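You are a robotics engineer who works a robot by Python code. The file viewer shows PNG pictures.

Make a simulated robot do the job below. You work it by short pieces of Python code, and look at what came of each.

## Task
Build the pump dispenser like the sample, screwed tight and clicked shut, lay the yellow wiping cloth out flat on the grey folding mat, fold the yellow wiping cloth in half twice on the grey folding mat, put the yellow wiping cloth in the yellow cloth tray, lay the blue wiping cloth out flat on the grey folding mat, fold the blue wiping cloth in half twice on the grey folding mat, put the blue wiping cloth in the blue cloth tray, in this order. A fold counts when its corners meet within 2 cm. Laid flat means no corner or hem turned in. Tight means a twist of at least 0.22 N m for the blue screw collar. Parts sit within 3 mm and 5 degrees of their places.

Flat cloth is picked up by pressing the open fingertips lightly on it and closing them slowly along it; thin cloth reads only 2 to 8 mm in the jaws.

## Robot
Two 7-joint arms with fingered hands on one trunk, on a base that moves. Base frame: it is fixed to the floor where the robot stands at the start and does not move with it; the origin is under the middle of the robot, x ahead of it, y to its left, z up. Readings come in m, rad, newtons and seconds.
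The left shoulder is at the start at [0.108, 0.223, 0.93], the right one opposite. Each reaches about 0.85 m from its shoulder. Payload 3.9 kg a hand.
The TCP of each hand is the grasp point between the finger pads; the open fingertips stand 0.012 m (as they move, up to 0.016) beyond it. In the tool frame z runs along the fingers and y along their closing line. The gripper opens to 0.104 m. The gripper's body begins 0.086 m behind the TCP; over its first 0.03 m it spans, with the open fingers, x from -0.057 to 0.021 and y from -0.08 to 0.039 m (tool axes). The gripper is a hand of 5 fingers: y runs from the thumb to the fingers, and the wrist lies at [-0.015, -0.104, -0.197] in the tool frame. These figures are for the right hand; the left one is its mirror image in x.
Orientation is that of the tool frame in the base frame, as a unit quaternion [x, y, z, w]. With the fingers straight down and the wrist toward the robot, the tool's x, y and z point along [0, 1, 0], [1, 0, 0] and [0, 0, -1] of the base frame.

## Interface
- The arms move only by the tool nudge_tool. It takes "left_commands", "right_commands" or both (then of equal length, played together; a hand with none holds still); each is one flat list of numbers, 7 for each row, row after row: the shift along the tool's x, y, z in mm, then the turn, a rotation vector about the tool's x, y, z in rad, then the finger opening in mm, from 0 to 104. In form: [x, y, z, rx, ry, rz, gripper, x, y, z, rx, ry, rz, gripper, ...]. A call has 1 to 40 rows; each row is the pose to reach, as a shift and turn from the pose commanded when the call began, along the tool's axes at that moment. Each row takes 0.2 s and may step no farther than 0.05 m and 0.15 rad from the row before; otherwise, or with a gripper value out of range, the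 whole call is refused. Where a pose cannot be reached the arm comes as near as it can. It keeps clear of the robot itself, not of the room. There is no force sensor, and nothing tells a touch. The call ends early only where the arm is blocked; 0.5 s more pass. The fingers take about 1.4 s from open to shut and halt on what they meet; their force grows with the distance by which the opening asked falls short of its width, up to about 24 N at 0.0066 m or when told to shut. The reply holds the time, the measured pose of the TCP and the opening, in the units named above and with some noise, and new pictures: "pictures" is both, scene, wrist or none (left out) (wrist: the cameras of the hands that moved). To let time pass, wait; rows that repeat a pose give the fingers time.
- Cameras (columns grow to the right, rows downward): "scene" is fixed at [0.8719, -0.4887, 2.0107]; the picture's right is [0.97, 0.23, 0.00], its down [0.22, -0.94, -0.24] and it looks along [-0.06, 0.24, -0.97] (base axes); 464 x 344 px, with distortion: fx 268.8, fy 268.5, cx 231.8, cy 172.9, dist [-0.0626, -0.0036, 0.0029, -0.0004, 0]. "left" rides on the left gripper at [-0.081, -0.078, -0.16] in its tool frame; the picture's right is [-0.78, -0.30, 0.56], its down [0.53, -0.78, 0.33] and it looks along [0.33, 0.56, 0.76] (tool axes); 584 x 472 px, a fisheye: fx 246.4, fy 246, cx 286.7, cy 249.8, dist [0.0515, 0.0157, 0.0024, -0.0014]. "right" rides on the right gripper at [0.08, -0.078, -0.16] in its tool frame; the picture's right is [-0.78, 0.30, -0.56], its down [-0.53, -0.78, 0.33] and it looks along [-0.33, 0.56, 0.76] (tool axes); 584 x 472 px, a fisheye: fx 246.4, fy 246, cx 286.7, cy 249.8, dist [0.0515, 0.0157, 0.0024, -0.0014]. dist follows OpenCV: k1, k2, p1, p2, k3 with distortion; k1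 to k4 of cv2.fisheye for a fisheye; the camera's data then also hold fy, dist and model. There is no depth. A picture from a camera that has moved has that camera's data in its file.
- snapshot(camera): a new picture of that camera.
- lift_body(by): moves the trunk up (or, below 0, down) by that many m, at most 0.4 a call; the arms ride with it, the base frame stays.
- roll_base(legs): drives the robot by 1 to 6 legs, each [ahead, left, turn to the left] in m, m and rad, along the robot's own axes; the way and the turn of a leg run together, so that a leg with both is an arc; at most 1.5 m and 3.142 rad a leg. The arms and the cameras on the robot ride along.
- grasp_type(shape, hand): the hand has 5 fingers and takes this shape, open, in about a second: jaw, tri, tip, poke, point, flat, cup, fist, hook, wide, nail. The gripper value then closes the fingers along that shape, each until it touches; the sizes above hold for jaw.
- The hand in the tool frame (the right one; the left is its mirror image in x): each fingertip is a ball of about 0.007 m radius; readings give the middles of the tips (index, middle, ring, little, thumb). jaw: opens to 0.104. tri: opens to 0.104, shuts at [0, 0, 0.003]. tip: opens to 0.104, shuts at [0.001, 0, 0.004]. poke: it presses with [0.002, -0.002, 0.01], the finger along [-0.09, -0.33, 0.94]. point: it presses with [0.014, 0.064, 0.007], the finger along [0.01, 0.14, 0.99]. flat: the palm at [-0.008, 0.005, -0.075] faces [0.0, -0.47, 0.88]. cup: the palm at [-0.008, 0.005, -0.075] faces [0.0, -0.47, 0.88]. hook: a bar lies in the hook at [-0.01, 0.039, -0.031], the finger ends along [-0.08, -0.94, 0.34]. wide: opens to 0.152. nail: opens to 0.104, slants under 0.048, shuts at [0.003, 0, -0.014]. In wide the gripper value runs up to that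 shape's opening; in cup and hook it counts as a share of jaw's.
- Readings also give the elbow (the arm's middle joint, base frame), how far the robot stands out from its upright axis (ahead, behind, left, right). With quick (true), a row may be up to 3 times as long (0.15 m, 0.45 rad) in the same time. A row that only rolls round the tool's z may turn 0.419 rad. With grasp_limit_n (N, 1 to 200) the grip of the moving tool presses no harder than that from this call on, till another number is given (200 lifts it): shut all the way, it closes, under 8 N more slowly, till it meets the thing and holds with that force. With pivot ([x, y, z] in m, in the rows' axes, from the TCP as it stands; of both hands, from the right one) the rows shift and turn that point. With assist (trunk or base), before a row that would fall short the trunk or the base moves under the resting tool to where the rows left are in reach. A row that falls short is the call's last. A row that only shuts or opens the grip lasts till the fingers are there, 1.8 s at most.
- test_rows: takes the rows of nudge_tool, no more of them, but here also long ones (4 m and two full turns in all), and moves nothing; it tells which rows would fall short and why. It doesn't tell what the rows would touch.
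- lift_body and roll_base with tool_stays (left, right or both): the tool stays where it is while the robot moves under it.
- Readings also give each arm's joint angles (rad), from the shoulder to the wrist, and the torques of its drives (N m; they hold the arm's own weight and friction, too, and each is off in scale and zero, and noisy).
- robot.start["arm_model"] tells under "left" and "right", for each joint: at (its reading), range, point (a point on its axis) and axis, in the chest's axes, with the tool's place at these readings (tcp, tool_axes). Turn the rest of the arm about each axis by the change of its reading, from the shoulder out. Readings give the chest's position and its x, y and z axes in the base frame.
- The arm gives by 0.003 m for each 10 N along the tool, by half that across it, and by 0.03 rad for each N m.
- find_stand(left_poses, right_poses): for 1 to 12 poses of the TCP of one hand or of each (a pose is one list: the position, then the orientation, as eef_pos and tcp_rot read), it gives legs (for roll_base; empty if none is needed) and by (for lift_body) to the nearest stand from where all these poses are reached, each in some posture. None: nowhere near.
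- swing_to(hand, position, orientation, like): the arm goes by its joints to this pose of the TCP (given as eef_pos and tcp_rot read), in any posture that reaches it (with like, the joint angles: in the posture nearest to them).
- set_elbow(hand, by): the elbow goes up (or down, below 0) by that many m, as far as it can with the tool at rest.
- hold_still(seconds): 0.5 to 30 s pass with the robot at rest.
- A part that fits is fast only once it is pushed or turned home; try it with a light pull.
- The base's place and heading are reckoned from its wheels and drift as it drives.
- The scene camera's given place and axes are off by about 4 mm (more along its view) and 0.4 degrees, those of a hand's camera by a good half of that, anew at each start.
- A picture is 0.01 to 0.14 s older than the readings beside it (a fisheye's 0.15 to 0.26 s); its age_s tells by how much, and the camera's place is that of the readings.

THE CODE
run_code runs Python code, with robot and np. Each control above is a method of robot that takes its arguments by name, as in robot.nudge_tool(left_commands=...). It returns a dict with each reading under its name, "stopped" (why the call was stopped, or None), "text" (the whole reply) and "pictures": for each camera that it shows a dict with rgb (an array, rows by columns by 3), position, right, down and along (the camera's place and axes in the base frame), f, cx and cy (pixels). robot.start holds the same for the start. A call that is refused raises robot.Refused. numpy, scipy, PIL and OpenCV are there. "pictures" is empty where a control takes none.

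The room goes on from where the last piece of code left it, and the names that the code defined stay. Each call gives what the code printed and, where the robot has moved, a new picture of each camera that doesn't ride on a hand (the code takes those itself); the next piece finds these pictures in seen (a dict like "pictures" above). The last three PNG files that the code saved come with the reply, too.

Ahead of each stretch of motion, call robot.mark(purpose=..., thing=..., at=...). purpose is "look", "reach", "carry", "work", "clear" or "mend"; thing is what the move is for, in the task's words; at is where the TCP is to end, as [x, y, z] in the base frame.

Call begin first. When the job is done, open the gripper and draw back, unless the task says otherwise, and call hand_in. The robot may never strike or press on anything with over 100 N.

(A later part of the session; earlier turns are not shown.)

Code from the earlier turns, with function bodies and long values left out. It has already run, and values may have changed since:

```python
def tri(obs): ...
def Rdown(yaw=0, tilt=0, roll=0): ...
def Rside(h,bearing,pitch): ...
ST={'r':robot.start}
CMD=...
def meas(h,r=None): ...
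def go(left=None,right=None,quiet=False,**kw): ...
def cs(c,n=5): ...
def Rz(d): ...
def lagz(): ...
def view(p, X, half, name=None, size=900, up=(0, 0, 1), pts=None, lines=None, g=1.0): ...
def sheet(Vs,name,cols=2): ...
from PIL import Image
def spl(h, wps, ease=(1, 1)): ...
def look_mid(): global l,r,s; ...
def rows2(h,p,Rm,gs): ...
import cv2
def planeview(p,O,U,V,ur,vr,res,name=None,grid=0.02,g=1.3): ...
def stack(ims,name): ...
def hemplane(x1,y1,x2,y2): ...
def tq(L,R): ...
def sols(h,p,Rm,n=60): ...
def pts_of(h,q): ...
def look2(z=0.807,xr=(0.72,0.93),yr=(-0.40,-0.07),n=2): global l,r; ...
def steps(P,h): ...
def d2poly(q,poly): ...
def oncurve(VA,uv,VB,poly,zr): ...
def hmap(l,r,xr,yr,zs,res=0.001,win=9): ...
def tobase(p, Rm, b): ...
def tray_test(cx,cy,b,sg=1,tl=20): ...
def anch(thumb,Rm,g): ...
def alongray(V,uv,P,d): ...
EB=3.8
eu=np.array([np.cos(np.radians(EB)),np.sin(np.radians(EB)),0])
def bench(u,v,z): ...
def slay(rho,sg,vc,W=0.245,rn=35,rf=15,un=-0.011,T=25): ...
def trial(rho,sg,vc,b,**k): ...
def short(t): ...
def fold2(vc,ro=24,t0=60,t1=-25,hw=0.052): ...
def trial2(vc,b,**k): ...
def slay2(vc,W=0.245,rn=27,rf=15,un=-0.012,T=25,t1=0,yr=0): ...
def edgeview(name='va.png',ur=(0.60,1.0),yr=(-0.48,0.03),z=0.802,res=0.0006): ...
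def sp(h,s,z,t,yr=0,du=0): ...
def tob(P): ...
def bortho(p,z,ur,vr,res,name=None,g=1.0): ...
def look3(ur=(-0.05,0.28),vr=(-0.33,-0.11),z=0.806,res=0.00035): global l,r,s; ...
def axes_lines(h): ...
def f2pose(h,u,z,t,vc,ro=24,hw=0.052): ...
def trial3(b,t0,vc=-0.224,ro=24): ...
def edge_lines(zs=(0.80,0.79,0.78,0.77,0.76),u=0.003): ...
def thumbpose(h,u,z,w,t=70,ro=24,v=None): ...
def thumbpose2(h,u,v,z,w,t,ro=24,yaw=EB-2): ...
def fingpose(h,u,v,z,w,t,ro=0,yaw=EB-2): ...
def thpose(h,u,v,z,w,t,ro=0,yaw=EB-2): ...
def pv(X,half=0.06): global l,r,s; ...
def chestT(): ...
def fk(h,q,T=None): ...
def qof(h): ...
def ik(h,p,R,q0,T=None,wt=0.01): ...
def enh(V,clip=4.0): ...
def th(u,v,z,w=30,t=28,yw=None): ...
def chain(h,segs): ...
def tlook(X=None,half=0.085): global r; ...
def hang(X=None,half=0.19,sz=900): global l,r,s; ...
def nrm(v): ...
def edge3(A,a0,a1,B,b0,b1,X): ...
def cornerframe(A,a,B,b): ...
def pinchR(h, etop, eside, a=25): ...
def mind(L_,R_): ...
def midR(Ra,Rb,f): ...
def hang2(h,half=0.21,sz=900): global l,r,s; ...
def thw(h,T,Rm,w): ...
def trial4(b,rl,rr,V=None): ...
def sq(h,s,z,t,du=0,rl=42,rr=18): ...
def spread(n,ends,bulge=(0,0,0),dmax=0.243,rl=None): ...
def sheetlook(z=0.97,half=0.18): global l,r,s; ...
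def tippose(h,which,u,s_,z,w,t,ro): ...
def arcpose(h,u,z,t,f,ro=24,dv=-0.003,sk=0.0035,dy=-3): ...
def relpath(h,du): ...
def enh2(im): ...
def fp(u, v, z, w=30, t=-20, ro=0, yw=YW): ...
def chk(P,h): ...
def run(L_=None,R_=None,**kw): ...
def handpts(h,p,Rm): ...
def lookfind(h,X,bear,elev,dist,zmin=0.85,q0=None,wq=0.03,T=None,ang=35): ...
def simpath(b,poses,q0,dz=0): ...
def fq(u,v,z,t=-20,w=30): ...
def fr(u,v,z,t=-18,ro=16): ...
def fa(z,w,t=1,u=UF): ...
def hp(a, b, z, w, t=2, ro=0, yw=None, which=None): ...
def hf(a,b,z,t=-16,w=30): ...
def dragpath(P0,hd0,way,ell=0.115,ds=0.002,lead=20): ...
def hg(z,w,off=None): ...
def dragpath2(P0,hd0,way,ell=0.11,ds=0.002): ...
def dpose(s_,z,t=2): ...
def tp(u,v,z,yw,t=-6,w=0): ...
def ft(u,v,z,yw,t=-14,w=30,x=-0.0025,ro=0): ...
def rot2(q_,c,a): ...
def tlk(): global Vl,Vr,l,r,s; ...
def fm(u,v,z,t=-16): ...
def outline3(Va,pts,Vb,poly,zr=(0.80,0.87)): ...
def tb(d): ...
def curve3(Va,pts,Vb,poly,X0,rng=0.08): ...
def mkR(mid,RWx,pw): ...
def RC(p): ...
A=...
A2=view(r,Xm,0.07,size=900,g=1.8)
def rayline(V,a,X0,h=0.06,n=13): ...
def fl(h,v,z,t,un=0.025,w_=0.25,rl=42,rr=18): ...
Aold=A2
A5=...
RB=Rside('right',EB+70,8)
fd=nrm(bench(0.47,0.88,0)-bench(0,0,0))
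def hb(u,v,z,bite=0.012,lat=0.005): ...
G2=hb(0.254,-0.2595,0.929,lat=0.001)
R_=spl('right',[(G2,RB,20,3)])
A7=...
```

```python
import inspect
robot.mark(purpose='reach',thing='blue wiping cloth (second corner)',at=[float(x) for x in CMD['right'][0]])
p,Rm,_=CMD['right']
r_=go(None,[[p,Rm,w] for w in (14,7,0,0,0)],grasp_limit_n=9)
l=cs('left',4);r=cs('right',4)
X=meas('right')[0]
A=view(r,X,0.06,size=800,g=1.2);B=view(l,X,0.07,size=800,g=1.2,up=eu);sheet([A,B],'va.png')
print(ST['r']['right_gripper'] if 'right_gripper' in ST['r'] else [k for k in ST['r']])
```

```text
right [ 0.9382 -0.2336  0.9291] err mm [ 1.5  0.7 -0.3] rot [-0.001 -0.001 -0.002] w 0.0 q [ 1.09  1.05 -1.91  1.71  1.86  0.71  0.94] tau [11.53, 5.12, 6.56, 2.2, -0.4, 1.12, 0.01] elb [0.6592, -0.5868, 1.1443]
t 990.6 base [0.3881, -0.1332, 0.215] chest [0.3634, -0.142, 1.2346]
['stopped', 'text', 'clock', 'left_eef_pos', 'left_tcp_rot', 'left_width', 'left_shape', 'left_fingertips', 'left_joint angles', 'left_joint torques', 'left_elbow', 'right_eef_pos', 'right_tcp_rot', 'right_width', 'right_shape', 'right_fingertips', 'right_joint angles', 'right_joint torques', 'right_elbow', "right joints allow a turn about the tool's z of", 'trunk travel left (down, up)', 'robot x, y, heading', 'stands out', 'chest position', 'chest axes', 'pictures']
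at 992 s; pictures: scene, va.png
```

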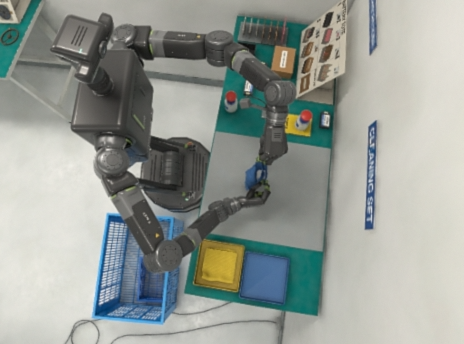

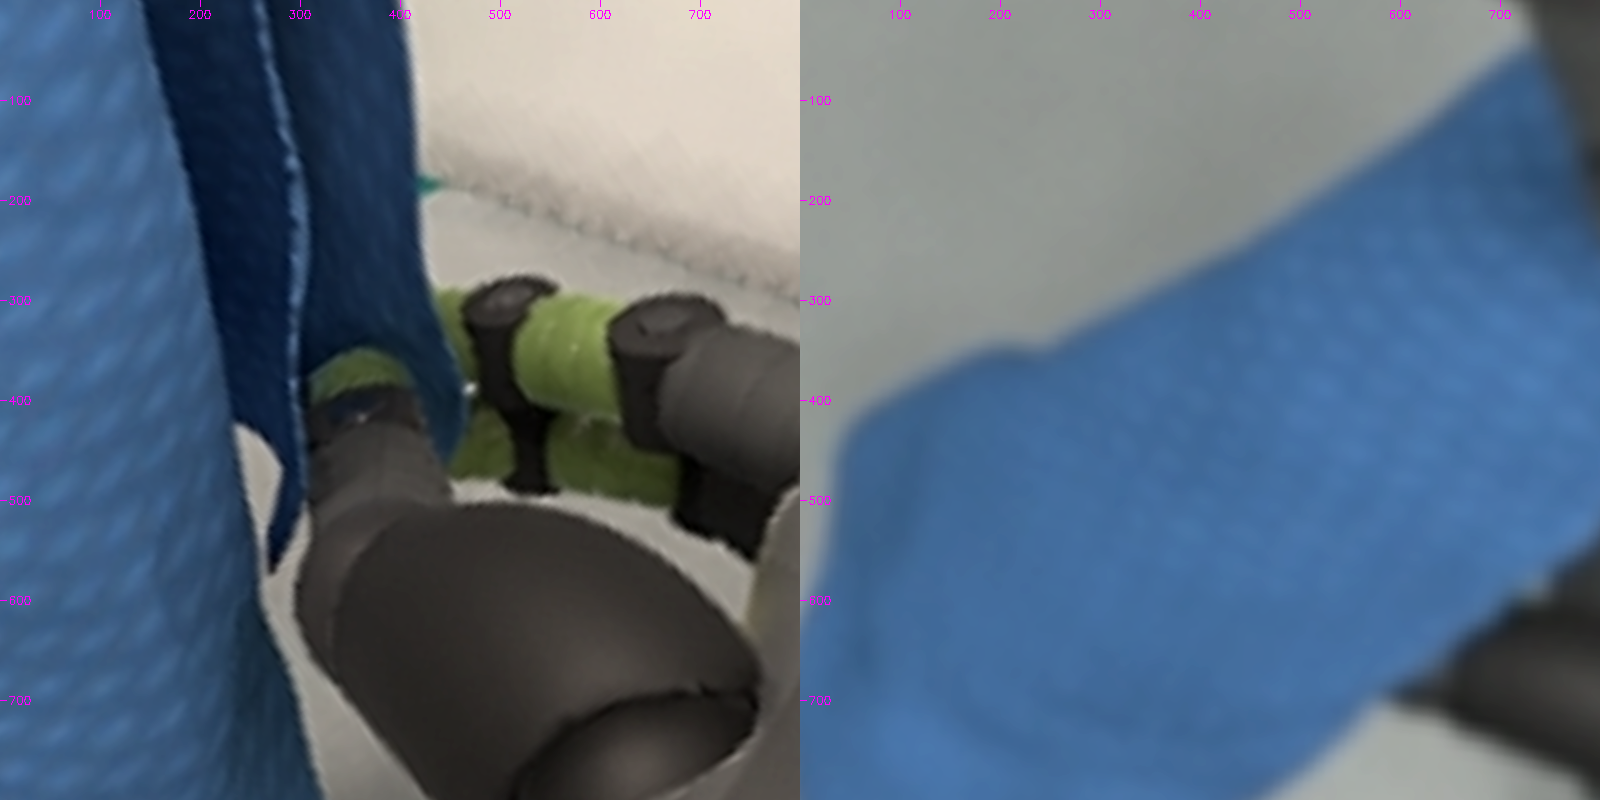

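```python
ends={h:fl(h,-0.10,1.10,0,un=0.03,w_=0.245) for h in ('left','right')}
for n in (16,18,20):
    P=spread(n,ends,dmax=0.243)
    print(n,steps(P['left'],'left'),steps(P['right'],'right'))
P=spread(20,ends,dmax=0.243)
print(np.linalg.norm(CMD['left'][0]-CMD['right'][0]))
for a,b in list(zip(P['left'],P['right']))[::2]: print(np.round(tob(a[0]),3),np.round(tob(b[0]),3),round(np.linalg.norm(a[0]-b[0]),3))
print(tq(P['left'],P['right']))
```

```text
16 (np.float64(0.021716545443367638), 0.0641443454711555) (np.float64(0.020742741301961576), 0.13285102556494657)
18 (np.float64(0.019293165376648054), 0.057017195974360516) (np.float64(0.018463137518165907), 0.11808980050217475)
20 (np.float64(0.017391207793134467), 0.05131547637692442) (np.float64(0.01665839709063547), 0.10628082045195734)
0.24481096847610187
[ 0.216 -0.227  1.169] [ 0.26  -0.249  0.933] 0.241
[ 0.203 -0.219  1.164] [ 0.261 -0.239  0.944] 0.228
[ 0.185 -0.206  1.157] [ 0.262 -0.224  0.961] 0.212
[ 0.159 -0.19   1.155] [ 0.268 -0.207  0.975] 0.21
[ 0.13  -0.173  1.148] [ 0.274 -0.187  0.995] 0.21
[ 0.103 -0.156  1.137] [ 0.277 -0.166  1.02 ] 0.21
[ 0.081 -0.139  1.124] [ 0.276 -0.146  1.046] 0.21
[ 0.065 -0.124  1.114] [ 0.272 -0.128  1.069] 0.212
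[ 0.047 -0.111  1.107] [ 0.274 -0.113  1.085] 0.228
[ 0.034 -0.103  1.102] [ 0.275 -0.103  1.097] 0.241
every row is in reach
at 994 s; pictures: scene
```

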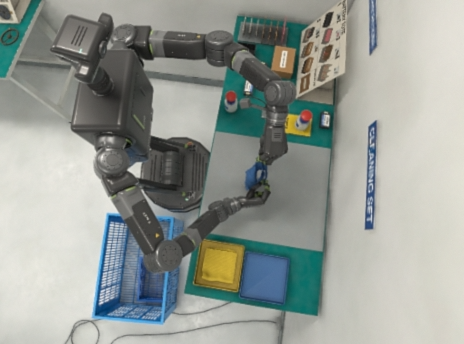

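```python
P=spread(18,ends,dmax=0.243)
print(mind(P['left'],P['right']))
robot.mark(purpose='work',thing='blue wiping cloth (spread it)',at=[float(x) for x in ends['right'][0]])
ok=run(P['left'],P['right'])
A,B,C=sheetlook()
```

```text
[0.205 0.196 0.186 0.175 0.166 0.162 0.161 0.165 0.173 0.185 0.199 0.21  0.21  0.217 0.226 0.234 0.24  0.243]
left [ 0.6995 -0.0973  1.1   ] err mm [ 0.9  0.4 -1. ] rot [ 0.001 -0.002 -0.002] w 0.0 q [ 1.58  0.55 -1.47  2.51  0.83 -1.14  0.15] tau [10.88, 0.65, 5.83, 0.14, -0.72, 0.63, 0.1] elb [0.6019, 0.2986, 1.2408]
right [ 0.9425 -0.0806  1.0984] err mm [ 1.5  1.  -1.6] rot [-0.004 -0.005 -0.005] w 0.0 q [ 1.87  0.23 -2.19  0.77 -0.26  1.35  2.09] tau [19.94, 1.27, 5.35, -3.2, 0.78, -0.03, 0.06] elb [0.77, -0.34, 1.3175]
t 999.1 base [0.3881, -0.1332, 0.215] chest [0.3632, -0.1406, 1.2361]
at 1000 s; pictures: scene, va.png
```

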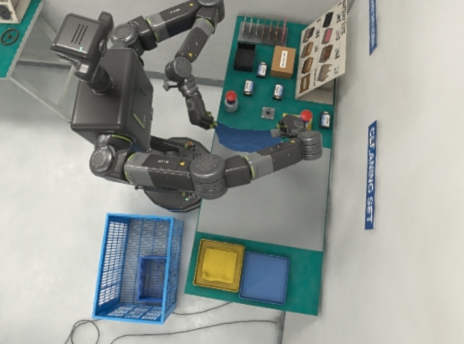

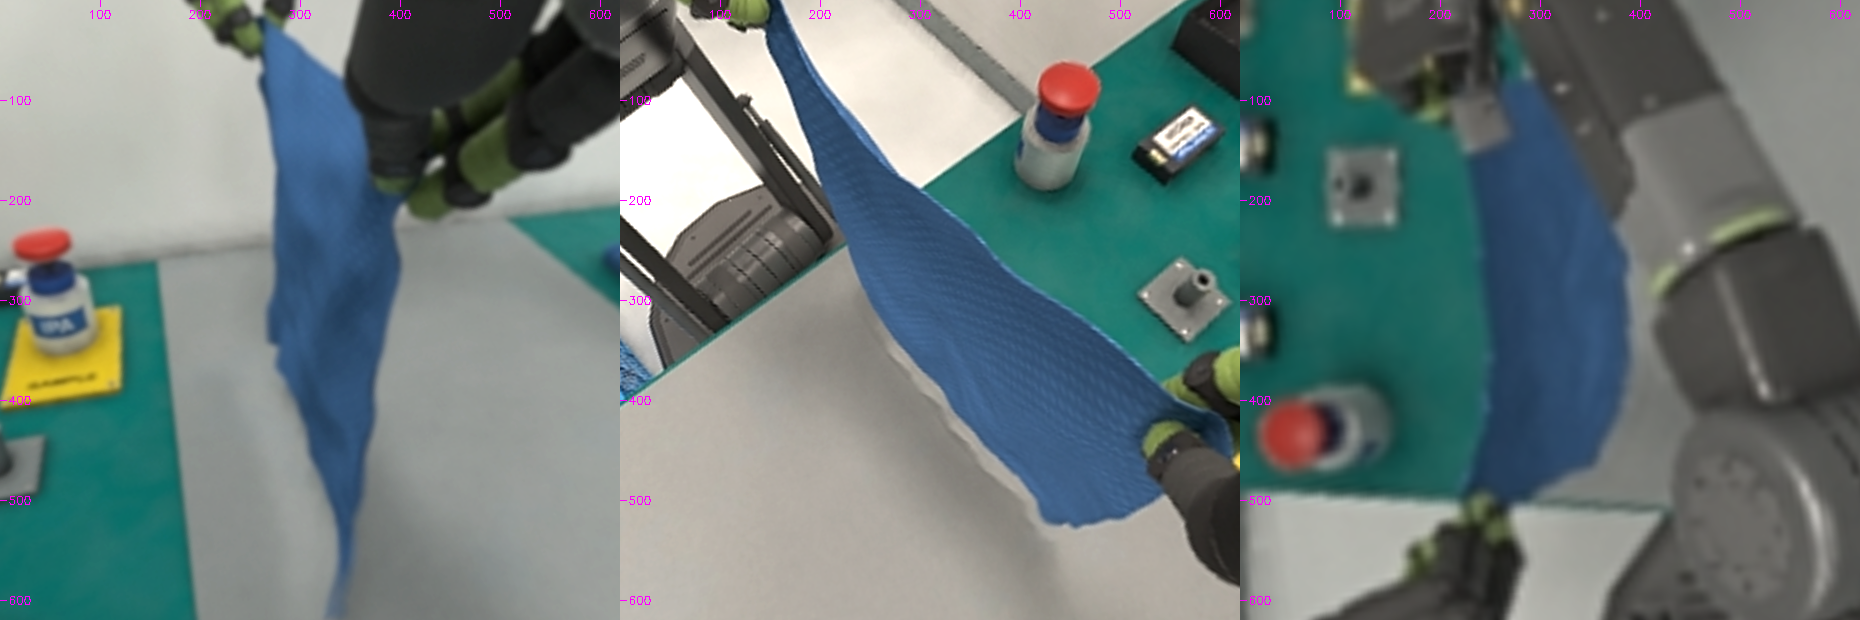

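```python
l=cs('left',4);r=cs('right',4)
A=view(l,bench(0.15,-0.10,0.86),0.12,size=900,g=1.25);B=view(r,bench(0.17,-0.10,0.88),0.2,size=900,g=1.1);sheet([A,B],'va.png')
Image.fromarray(np.hstack([cv2.resize(l['rgb'],None,fx=1.6,fy=1.6),cv2.resize(r['rgb'],None,fx=1.6,fy=1.6)])).save('vb.png')
print(tob(l['position']),tob(r['position']))
```

```text
[-0.1332 -0.0236  1.1645] [ 0.245  -0.1763  1.2763]
at 1000 s; pictures: va.png, vb.png
```

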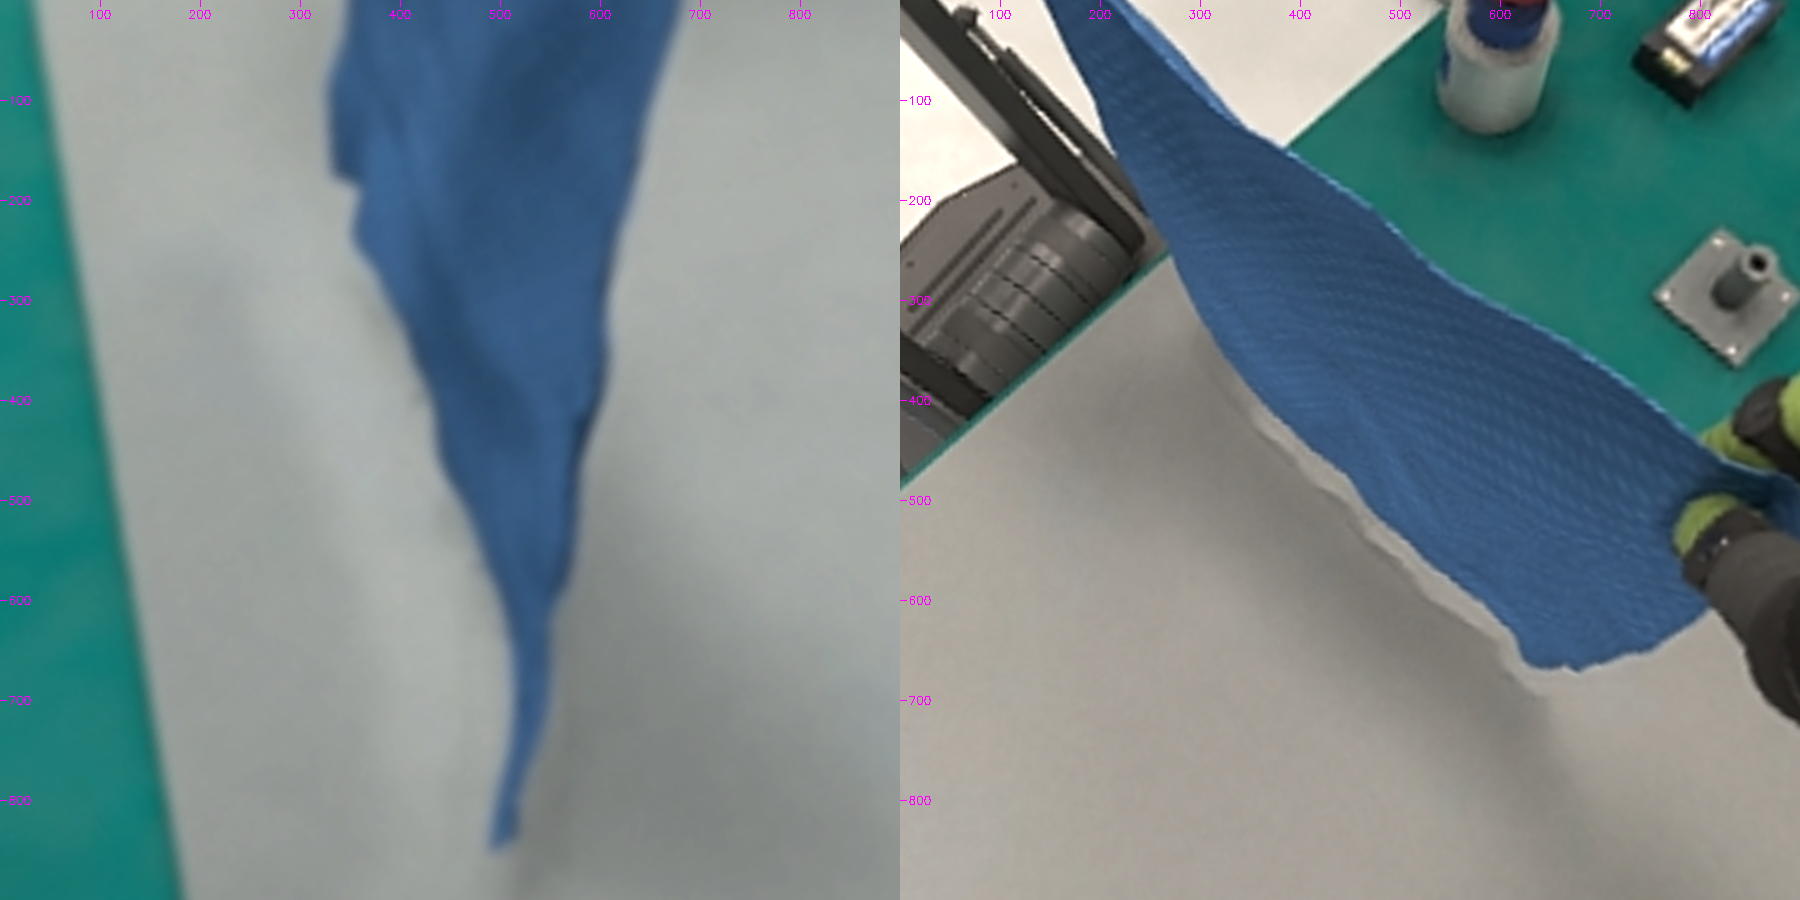

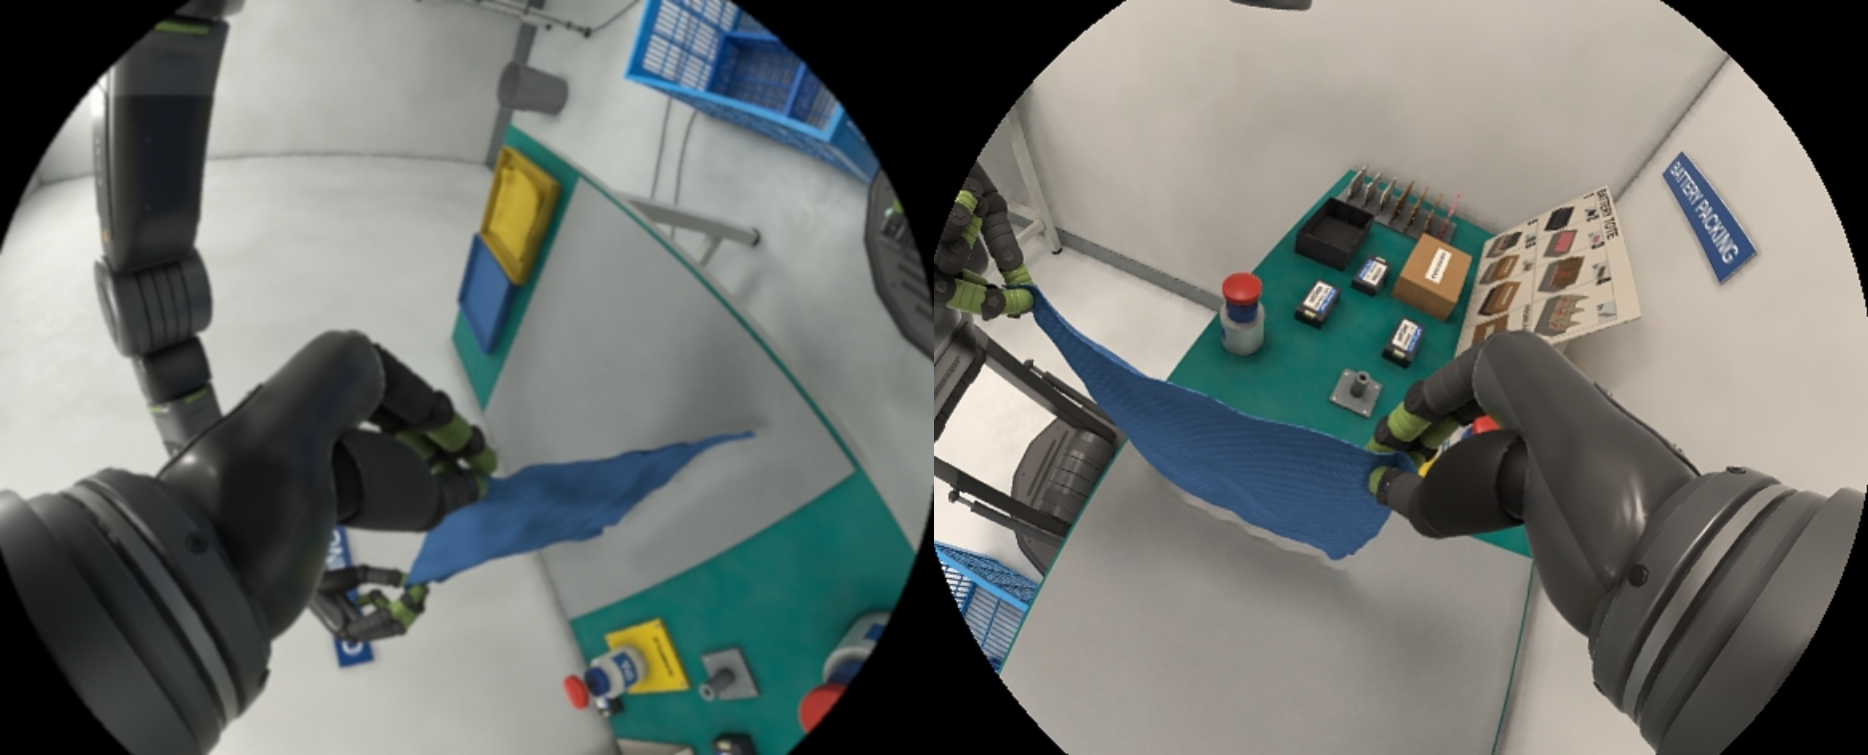

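```python
import linecache
import re
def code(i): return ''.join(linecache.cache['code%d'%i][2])
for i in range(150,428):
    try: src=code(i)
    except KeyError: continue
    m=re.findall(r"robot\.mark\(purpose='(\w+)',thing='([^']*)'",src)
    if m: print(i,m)
```

```text
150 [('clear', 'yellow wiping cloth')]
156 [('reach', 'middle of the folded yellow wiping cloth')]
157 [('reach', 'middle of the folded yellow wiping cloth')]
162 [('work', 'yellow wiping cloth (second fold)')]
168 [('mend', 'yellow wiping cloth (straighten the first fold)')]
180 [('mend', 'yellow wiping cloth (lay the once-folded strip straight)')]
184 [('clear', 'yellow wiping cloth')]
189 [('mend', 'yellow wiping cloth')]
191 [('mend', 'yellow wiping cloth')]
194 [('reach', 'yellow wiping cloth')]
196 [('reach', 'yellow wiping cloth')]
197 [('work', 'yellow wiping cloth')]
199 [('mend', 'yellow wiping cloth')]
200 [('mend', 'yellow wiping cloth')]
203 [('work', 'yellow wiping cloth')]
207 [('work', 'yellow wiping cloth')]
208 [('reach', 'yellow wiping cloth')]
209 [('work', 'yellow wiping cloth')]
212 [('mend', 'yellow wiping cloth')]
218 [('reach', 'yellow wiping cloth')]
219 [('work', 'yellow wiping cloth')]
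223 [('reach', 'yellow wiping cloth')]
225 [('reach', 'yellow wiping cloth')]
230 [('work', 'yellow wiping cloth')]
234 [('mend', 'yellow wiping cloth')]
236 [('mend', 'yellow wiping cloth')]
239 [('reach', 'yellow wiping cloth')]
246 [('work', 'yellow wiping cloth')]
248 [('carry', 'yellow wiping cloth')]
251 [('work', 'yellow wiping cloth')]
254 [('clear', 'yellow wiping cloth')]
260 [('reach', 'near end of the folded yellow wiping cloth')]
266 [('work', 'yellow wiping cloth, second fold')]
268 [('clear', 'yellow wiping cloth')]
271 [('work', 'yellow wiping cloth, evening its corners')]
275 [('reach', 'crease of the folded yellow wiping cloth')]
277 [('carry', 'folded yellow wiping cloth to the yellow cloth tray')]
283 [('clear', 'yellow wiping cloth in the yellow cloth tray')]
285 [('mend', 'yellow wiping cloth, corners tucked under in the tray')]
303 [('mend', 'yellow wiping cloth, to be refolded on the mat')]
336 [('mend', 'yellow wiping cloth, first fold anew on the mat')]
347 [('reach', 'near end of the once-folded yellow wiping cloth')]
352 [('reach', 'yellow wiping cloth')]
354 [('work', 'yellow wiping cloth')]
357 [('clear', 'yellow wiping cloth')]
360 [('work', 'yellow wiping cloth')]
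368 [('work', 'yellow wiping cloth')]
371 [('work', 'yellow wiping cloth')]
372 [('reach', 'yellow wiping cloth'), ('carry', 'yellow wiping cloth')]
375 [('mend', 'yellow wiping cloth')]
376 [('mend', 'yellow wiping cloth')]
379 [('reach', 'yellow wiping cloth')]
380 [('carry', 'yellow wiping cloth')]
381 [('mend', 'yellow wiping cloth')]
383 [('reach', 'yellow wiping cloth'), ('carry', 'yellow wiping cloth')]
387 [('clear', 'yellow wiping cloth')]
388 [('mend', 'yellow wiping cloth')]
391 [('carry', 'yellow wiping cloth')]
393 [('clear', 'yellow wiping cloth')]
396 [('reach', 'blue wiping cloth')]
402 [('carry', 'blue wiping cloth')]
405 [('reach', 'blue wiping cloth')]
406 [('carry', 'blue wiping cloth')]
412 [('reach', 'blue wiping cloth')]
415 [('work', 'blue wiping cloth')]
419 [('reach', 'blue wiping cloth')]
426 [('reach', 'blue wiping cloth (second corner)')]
at 1000 s; pictures: none, as the robot has not moved
```

```python
def tipp(h,which,u,v,z,w,t,ro):
    Rm=Rdown(EB-90,-t,ro) if h=='left' else Rdown(EB+90,t,ro)
    o=np.array([0,-(w/2000+0.007),0.003]) if which=='t' else np.array([0,(w/2000+0.007),0.004])
    return bench(u,v,z)-Rm@o,Rm,w
def layflat(v0,un=0.036,w_=0.247):
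    wp=((0.0,1.066,0,4),(0.049,1.055,2,4),(0.094,1.032,5,3),(0.154,0.977,10,4),(0.207,0.922,16,4),(0.245,0.875,21,3),(0.265,0.846,25,2),(0.275,0.825,27,3))
    return {h:spl(h,[(*fl(h,v0-d,z,t,un,w_),0,n) for d,z,t,n in wp]) for h in ('left','right')}
def relflat(ve,un=0.036,w_=0.247):
    L=spl('left',[(*tipp('left','t',un+du,ve-d,z,w,t,ro),n) for du,d,z,w,t,ro,n in ((0.003,-0.007,0.824,16,18,40,3),(0.007,0.002,0.821,30,3,36,3),(0.011,0.025,0.819,30,-5,32,3),(0.011,0.042,0.822,30,-6,30,2),(0.009,0.045,0.86,30,-6,30,2),(0.0,0.02,0.90,30,0,30,3))])
    R=spl('right',[(*tipp('right','f',un+w_+du,ve-d,z,w,t,ro),n) for du,d,z,w,t,ro,n in ((-0.002,-0.006,0.827,16,17,14,3),(-0.001,0.003,0.823,30,2,10,3),(0.001,0.023,0.821,30,-6,7,3),(0.001,0.040,0.825,30,-7,7,2),(0,0.043,0.86,30,-7,8,2),(-0.01,0.037,0.90,30,0,10,3))])
    return {'left':L,'right':R}
for v0 in (-0.06,-0.08,-0.10):
    P=layflat(v0);sv={h:CMD[h] for h in P}
    for h in P: CMD[h]=P[h][-1]
    Q=relflat(v0-0.275)
    for h in P: CMD[h]=sv[h]
    print(v0,len(P['left']),tq(P['left'],P['right'])[:300])
    print('   ',tq((P['left'][::2]+Q['left']),(P['right'][::2]+Q['right']))[:300])
```

```text
-0.06 27 left hand would fall short: row 2, 3, 4, 5, 24, 25, 26, 27 (row 2: joint 4 at its end (1 is at the shoulder); short by 0.018 m and 0.0 rad; no clear posture reaches the last pose from here; it does with the base -0.071 m ahead and -0.071 to the left; it does with the tool turned by [-0.122, -0.122, 
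    left hand would fall short: row 2, 3, 13, 14, 15, 16, 17, 18 (row 2: joint 4 at its end (1 is at the shoulder); short by 0.033 m and 0.0 rad; another posture of the arm reaches the last pose; with assist the robot looks for a place from which the rows are in reach)
-0.08 27 left hand would fall short: row 2, 3, 4, 23, 24, 25, 26, 27 (row 2: joint 4 at its end (1 is at the shoulder); short by 0.008 m and 0.0 rad; no clear posture reaches the last pose from here; it does with the base -0.071 m ahead and -0.071 to the left; it does with the tool turned by [-0.192, 0.07, -
    left hand would fall short: row 2, 12, 13, 14, 15, 16, 17, 18, 19, 20, 21, 22, 23, 24, 25, 26, 27, 28, 29 (row 2: joint 4 at its end (1 is at the shoulder); short by 0.013 m and 0.0 rad; the last pose is in reach with the trunk moved by -0.05 m; with assist the robot looks for a place from which the
-0.1 27 left hand would fall short: row 22, 23, 24, 25, 26, 27 (row 22: the arm would meet the robot's body; short by 0.02 m and 0.035 rad; no clear posture reaches the last pose from here; it does with the base -0.071 m ahead and -0.071 to the left; it does with the tool turned by [-0.262, -0.244, -0.384] 
    left hand would fall short: row 12, 13, 14, 15, 16, 17, 18, 19, 20, 21, 22, 23, 24, 25, 26, 27, 28, 29, 30 (row 12: the arm would meet the robot's body; short by 0.039 m and 0.07 rad; no clear posture reaches the last pose from here; it does with the base -0.071 m ahead and -0.071 to the left; it do
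at 1000 s; pictures: scene
```

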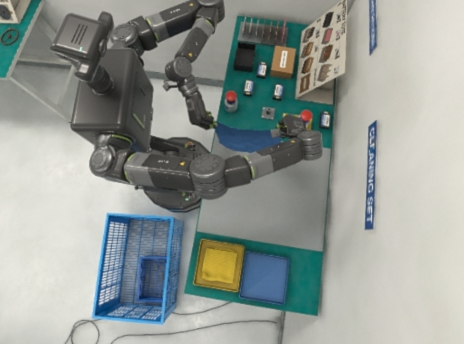

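```python
def layflat(v0,un=0.036,w_=0.247,rl0=42,rl1=42,rr=18,yl=0):
    wp=((0.0,1.066,0,4),(0.049,1.055,2,4),(0.094,1.032,5,3),(0.154,0.977,10,4),(0.207,0.922,16,4),(0.245,0.875,21,3),(0.265,0.846,25,2),(0.275,0.825,27,3))
    out={}
    for h in ('left','right'):
        w=[]
        for d,z,t,n in wp:
            f=d/0.275;p,Rm=fl(h,v0-d,z,t,un,w_,rl0+(rl1-rl0)*f,rr)
            if h=='left': Rm=Rz(yl*f)@Rm
            w.append((p,Rm,0,n))
        out[h]=spl(h,w)
    return out
def relflat(ve,un=0.036,w_=0.247,rl=42,yl=0):
    w=[]
    for du,d,z,w0,t,ro,n in ((0.003,-0.007,0.824,16,18,-2,3),(0.007,0.002,0.821,30,3,-5,3),(0.011,0.025,0.819,30,-5,-8,3),(0.011,0.042,0.822,30,-6,-9,2),(0.009,0.045,0.86,30,-6,-9,2),(0.0,0.02,0.90,30,0,-9,3)):
        Rm=Rz(yl)@Rdown(EB-90,-t,rl+ro);w.append((bench(un+du,ve-d,z)-Rm@[0,-(w0/2000+0.007),0.003],Rm,w0,n))
    L=spl('left',w)
    R=spl('right',[(*tipp('right','f',un+w_+du,ve-d,z,w,t,ro),n) for du,d,z,w,t,ro,n in ((-0.002,-0.006,0.827,16,17,14,3),(-0.001,0.003,0.823,30,2,10,3),(0.001,0.023,0.821,30,-6,7,3),(0.001,0.040,0.825,30,-7,7,2),(0,0.043,0.86,30,-7,8,2),(-0.01,0.037,0.90,30,0,10,3))])
    return {'left':L,'right':R}
def trylay(v0,un,rl0,rl1,yl=0):
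    P=layflat(v0,un,0.247,rl0,rl1,18,yl);sv={h:CMD[h] for h in P}
    for h in P: CMD[h]=P[h][-1]
    Q=relflat(v0-0.275,un,0.247,rl1,yl)
    for h in P: CMD[h]=sv[h]
    return tq((P['left'][::2]+Q['left']),(P['right'][::2]+Q['right']))
for a in ((-0.08,0.04,32,30,0),(-0.08,0.04,32,20,0),(-0.07,0.04,28,15,0),(-0.08,0.04,32,25,-12),(-0.08,0.05,34,25,0)):
    print(a,trylay(*a)[:260])
```

```text
(-0.08, 0.04, 32, 30, 0) left hand would fall short: row 12, 13, 14, 15, 16, 17, 18, 19, 24, 25, 26, 27, 28 (row 12: the arm would meet the robot's body; short by 0.02 m and 0.035 rad; another posture of the arm reaches the last pose; with assist the robot looks for a place from which
(-0.08, 0.04, 32, 20, 0) left hand would fall short: row 12, 13, 14, 15, 16, 17, 18, 19, 23, 24, 25, 26, 27, 28 (row 12: the arm would meet the robot's body; short by 0.02 m and 0.035 rad; another posture of the arm reaches the last pose; with assist the robot looks for a place from w
(-0.07, 0.04, 28, 15, 0) left hand would fall short: row 12, 13, 14, 15, 16, 17, 18, 19, 24, 25, 26, 27 (row 12: the arm would meet the robot's body; short by 0.014 m and 0.017 rad; another posture of the arm reaches the last pose; with assist the robot looks for a place from which th
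(-0.08, 0.04, 32, 25, -12) left hand would fall short: row 12, 13, 14, 15, 16, 17, 18, 24, 25, 26, 27, 28 (row 12: the arm would meet the robot's body; short by 0.01 m and 0.017 rad; another posture of the arm reaches the last pose; with assist the robot looks for a place from which the
(-0.08, 0.05, 34, 25, 0) left hand would fall short: row 12, 13, 14, 15, 16, 17, 18, 19, 23, 24, 25, 26, 27, 28 (row 12: the arm would meet the robot's body; short by 0.02 m and 0.035 rad; another posture of the arm reaches the last pose; with assist the robot looks for a place from w
at 1000 s; pictures: scene
```

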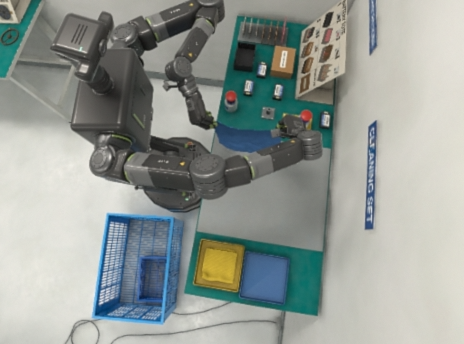

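```python
X,e=tri([(A,(338,175)),(B,(625,660))]);print(tob(X),e)
X,e=tri([(A,(355,238)),(B,(610,630))]);print(tob(X),e)
def trylay(v0,un,rl0,rl1,yl=0,b=None,D=0.275):
    P=layflat(v0,un,0.247,rl0,rl1,18,yl,D);sv={h:CMD[h] for h in P}
    for h in P: CMD[h]=P[h][-1]
    Q=relflat(v0-D,un,0.247,rl1,yl)
    for h in P: CMD[h]=sv[h]
    W_={h:P[h][::2]+Q[h] for h in P}
    if b is not None: W_={h:[[*tobase(p,Rm,b),g] for p,Rm,g in W_[h]] for h in W_}
    return tq(W_['left'],W_['right'])
def layflat(v0,un=0.036,w_=0.247,rl0=42,rl1=42,rr=18,yl=0,D=0.275):
    e=D-0.275
    wp=((0.0,1.066,0,4),(0.049,1.055,2,4),(0.094,1.032,5,3),(0.154,0.977,10,4),(0.207,0.922,16,4),(0.245+e*.4,0.875,21,3),(0.265+e*.8,0.846,25,2),(D,0.825,27,3))
    out={}
    for h in ('left','right'):
        w=[]
        for d,z,t,n in wp:
            f=d/D;p,Rm=fl(h,v0-d,z,t,un,w_,rl0+(rl1-rl0)*f,rr)
            if h=='left': Rm=Rz(yl*f)@Rm
            w.append((p,Rm,0,n))
        out[h]=spl(h,w)
    return out
for a in ((-0.04,0.04,22,35,0,None,0.26),(-0.04,0.04,22,35,-12,None,0.26),(-0.04,0.04,22,35,15,None,0.26),(-0.08,0.04,32,35,0,(0.388,-0.133,0),0.27),(-0.08,0.04,32,35,0,(0.37,-0.135,0),0.27),(-0.10,0.04,32,35,0,(0.388,-0.133,-8),0.27)):
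    print(a,trylay(*a)[:260])
```

```text
[ 0.2909 -0.1042  0.8482] [array([13.6,  2.4]), array([ 8.9, -4.8])]
[ 0.2766 -0.1012  0.8343] [array([-0.7, -0.1]), array([-0.4,  0.2])]
(-0.04, 0.04, 22, 35, 0, None, 0.26) right hand would fall short: row 11, 12, 13, 14, 15, 16, 17, 18 (row 11: the arm is stretched; short by 0.015 m and 0.017 rad; another posture of the arm reaches the last pose; with assist the robot looks for a place from which the rows are in reach)
(-0.04, 0.04, 22, 35, -12, None, 0.26) right hand would fall short: row 11, 12, 13, 14, 15, 16, 17, 18 (row 11: the arm is stretched; short by 0.015 m and 0.017 rad; another posture of the arm reaches the last pose; with assist the robot looks for a place from which the rows are in reach)
(-0.04, 0.04, 22, 35, 15, None, 0.26) left hand would fall short: row 13, 14, 15, 16, 17 (row 13: the arm would meet the robot's body; short by 0.022 m and 0.052 rad; another posture of the arm reaches the last pose; with assist the robot looks for a place from which the rows are in reach)
(-0.08, 0.04, 32, 35, 0, (0.388, -0.133, 0), 0.27) left hand would fall short: row 1, 2, 3 (row 1: joint 4 at its end (1 is at the shoulder); short by 0.069 m and 0.192 rad; another posture of the arm reaches the last pose; with assist the robot looks for a place from which the rows are in reach)
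(-0.08, 0.04, 32, 35, 0, (0.37, -0.135, 0), 0.27) left hand would fall short: row 1, 2 (row 1: joint 4 at its end (1 is at the shoulder); short by 0.069 m and 0.192 rad; another posture of the arm reaches the last pose; with assist the robot looks for a place from which the rows are in reach)
(-0.1, 0.04, 32, 35, 0, (0.388, -0.133, -8), 0.27) left hand would fall short: row 1, 2, 3, 4 (row 1: joint 4 at its end (1 is at the shoulder); short by 0.107 m and 0.332 rad; another posture of the arm reaches the last pose; with assist the robot looks for a place from which the rows are in reach)
at 1000 s; pictures: scene
```

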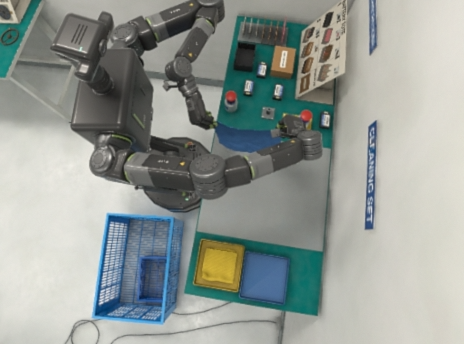

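```python
def layflat(v0,un=0.036,w_=0.247,rl0=42,rl1=42,rr1=18,yl=0,D=0.275):
    e=D-0.275
    wp=((0.0,1.070,0,5),(0.049,1.058,2,4),(0.094,1.036,5,3),(0.154,0.981,10,4),(0.207,0.924,16,4),(0.245+e*.4,0.875,21,3),(0.265+e*.8,0.846,25,2),(D,0.825,27,3))
    out={}
    for h in ('left','right'):
        w=[]
        for d,z,t,n in wp:
            f=d/D;p,Rm=fl(h,v0-d,z,t,un,w_,rl0+(rl1-rl0)*f,18+(rr1-18)*f)
            if h=='left': Rm=Rz(yl*f)@Rm
            w.append((p,Rm,0,n))
        out[h]=spl(h,w)
    return out
def relflat(ve,un=0.036,w_=0.247,rl=42,yl=0,rr=18):
    w=[]
    for du,d,z,w0,t,ro,n in ((0.003,-0.007,0.824,16,18,-2,3),(0.007,0.002,0.821,30,3,-5,3),(0.011,0.025,0.819,30,-5,-8,3),(0.011,0.042,0.822,30,-6,-9,2),(0.009,0.045,0.86,30,-6,-9,2),(0.0,0.02,0.90,30,0,-9,3)):
        Rm=Rz(yl)@Rdown(EB-90,-t,rl+ro);w.append((bench(un+du,ve-d,z)-Rm@[0,-(w0/2000+0.007),0.003],Rm,w0,n))
    L=spl('left',w)
    R=spl('right',[(*tipp('right','f',un+w_+du,ve-d,z,w,t,rr+ro),n) for du,d,z,w,t,ro,n in ((-0.002,-0.006,0.828,16,17,-1,3),(-0.001,0.003,0.825,30,2,-3,3),(0.001,0.023,0.824,30,-6,-4,3),(0.001,0.040,0.827,30,-7,-4,2),(0,0.043,0.86,30,-7,-4,2),(-0.01,0.037,0.90,30,0,-4,3))])
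    return {'left':L,'right':R}
def trylay(v0,un,rl0,rl1,yl=0,rr1=18,D=0.275):
    P=layflat(v0,un,0.247,rl0,rl1,rr1,yl,D);sv={h:CMD[h] for h in P}
    for h in P: CMD[h]=P[h][-1]
    Q=relflat(v0-D,un,0.247,rl1,yl,rr1)
    for h in P: CMD[h]=sv[h]
    W_={h:P[h][1::2]+Q[h] for h in P}
    return tq(W_['left'],W_['right'])
for a in ((-0.04,0.036,22,35,0,26,0.265),(-0.04,0.036,22,35,-8,26,0.265),(-0.045,0.036,24,35,-8,30,0.265),(-0.05,0.036,24,35,-12,30,0.265)):
    print(a,trylay(*a)[:260])
```

```text
(-0.04, 0.036, 22, 35, 0, 26, 0.265) left hand would fall short: row 14 (row 14: the arm would meet the robot's body; short by 0.009 m and 0.017 rad; another posture of the arm reaches the last pose; with assist the robot looks for a place from which the rows are in reach)
(-0.04, 0.036, 22, 35, -8, 26, 0.265) right hand would fall short: row 10, 11, 12, 13, 14, 15, 16, 17, 18, 19, 20, 21, 22, 23, 24, 25, 26, 27, 28 (row 10: the arm is stretched; short by 0.017 m and 0.017 rad; another posture of the arm reaches the last pose; with assist the robot looks for a place
(-0.045, 0.036, 24, 35, -8, 30, 0.265) right hand would fall short: row 9, 10, 11, 12, 13, 14, 15, 16, 17, 18, 19, 20, 21, 22, 23, 24, 25, 26, 27, 28, 29, 30 (row 9: the arm is stretched; short by 0.004 m and 0.0 rad; the last pose is in reach with the trunk moved by -0.05 m; with assist the robot 
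(-0.05, 0.036, 24, 35, -12, 30, 0.265) right hand would fall short: row 9, 10, 11, 12, 13, 14, 15, 16, 17, 18, 19, 20, 21, 22, 23, 24, 25, 26, 27, 28, 29, 30 (row 9: the arm is stretched; short by 0.007 m and 0.0 rad; the last pose is in reach with the trunk moved by -0.05 m; with assist the robot
at 1000 s; pictures: scene
```

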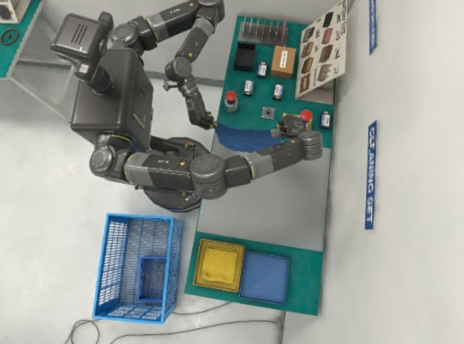

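```python
for a in ((-0.04,0.036,22,35,-8,6,0.265),(-0.045,0.036,24,35,-10,4,0.265),(-0.05,0.036,24,35,-14,4,0.265)):
    print(a,trylay(*a)[:260])
```

```text
(-0.04, 0.036, 22, 35, -8, 6, 0.265) right hand would fall short: row 14 (row 14: joint 4 at its end (1 is at the shoulder); short by 0.012 m and 0.017 rad; another posture of the arm reaches the last pose; with assist the robot looks for a place from which the rows are in reach)
(-0.045, 0.036, 24, 35, -10, 4, 0.265) right hand would fall short: row 14 (row 14: the arm is stretched; short by 0.005 m and 0.017 rad; another posture of the arm reaches the last pose; with assist the robot looks for a place from which the rows are in reach)
(-0.05, 0.036, 24, 35, -14, 4, 0.265) right hand would fall short: row 14 (row 14: the arm is stretched; short by 0.006 m and 0.017 rad; another posture of the arm reaches the last pose; with assist the robot looks for a place from which the rows are in reach)
at 1000 s; pictures: scene
```

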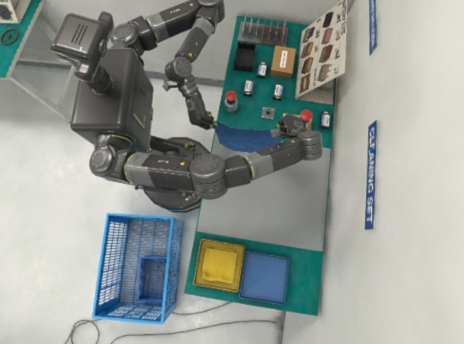

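```python
a=(-0.05,0.036,24,35,-13,-4,0.265);t_=trylay(*a);print(t_[:300])
if t_.startswith('every'):
    P=layflat(-0.05,0.036,0.247,24,35,-4,-13,0.265)
    print(steps(P['left'],'left'),steps(P['right'],'right'))
    robot.mark(purpose='work',thing='blue wiping cloth (lay it flat on the grey folding mat)',at=[float(x) for x in P['right'][-1][0]])
    ok=run(P['left'],P['right'])
    look3((-0.02,0.33),(-0.37,-0.01),0.804,0.00058)
    Image.fromarray(np.hstack([cv2.resize(l['rgb'],None,fx=1.6,fy=1.6),cv2.resize(r['rgb'],None,fx=1.6,fy=1.6)])).save('vb.png')
```

```text
every row is in reach
(np.float64(0.021314452487627443), 0.06283185307179602) (np.float64(0.021314452487627287), 0.03678016817531817)
left [ 0.7176 -0.3136  0.8251] err mm [-0.2 -1.7 -0.9] rot [-0.005  0.002 -0.005] w 0.0 q [ 0.84 -0.29 -1.67  1.46  0.42 -1.28 -0.46] tau [9.87, -6.8, 5.22, 4.82, -0.34, 0.56, 0.14] elb [0.6, 0.0262, 1.0271]
right [ 0.9674 -0.2966  0.824 ] err mm [ 3.1 -1.  -1. ] rot [-0.004 -0.005 -0.006] w 0.0 q [ 1.13  0.7  -1.8   0.63 -0.11  1.22  1.01] tau [15.82, 4.07, 4.97, -0.56, 0.86, 0.38, 0.0] elb [0.7212, -0.4872, 1.1178]
t 1006.6 base [0.3881, -0.1332, 0.215] chest [0.3634, -0.1441, 1.2339]
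left [ 0.0357 -0.3167  0.8251] [[0.0318, -0.3135, 0.8161], [0.046, -0.3221, 0.8249], [0.0403, -0.313, 0.8257]]
right [ 0.2861 -0.3163  0.824 ] [[0.2778, -0.3082, 0.8222], [0.2949, -0.3108, 0.8237], [0.2868, -0.3199, 0.82]]
at 1007 s; pictures: scene, va.png, vb.png
```

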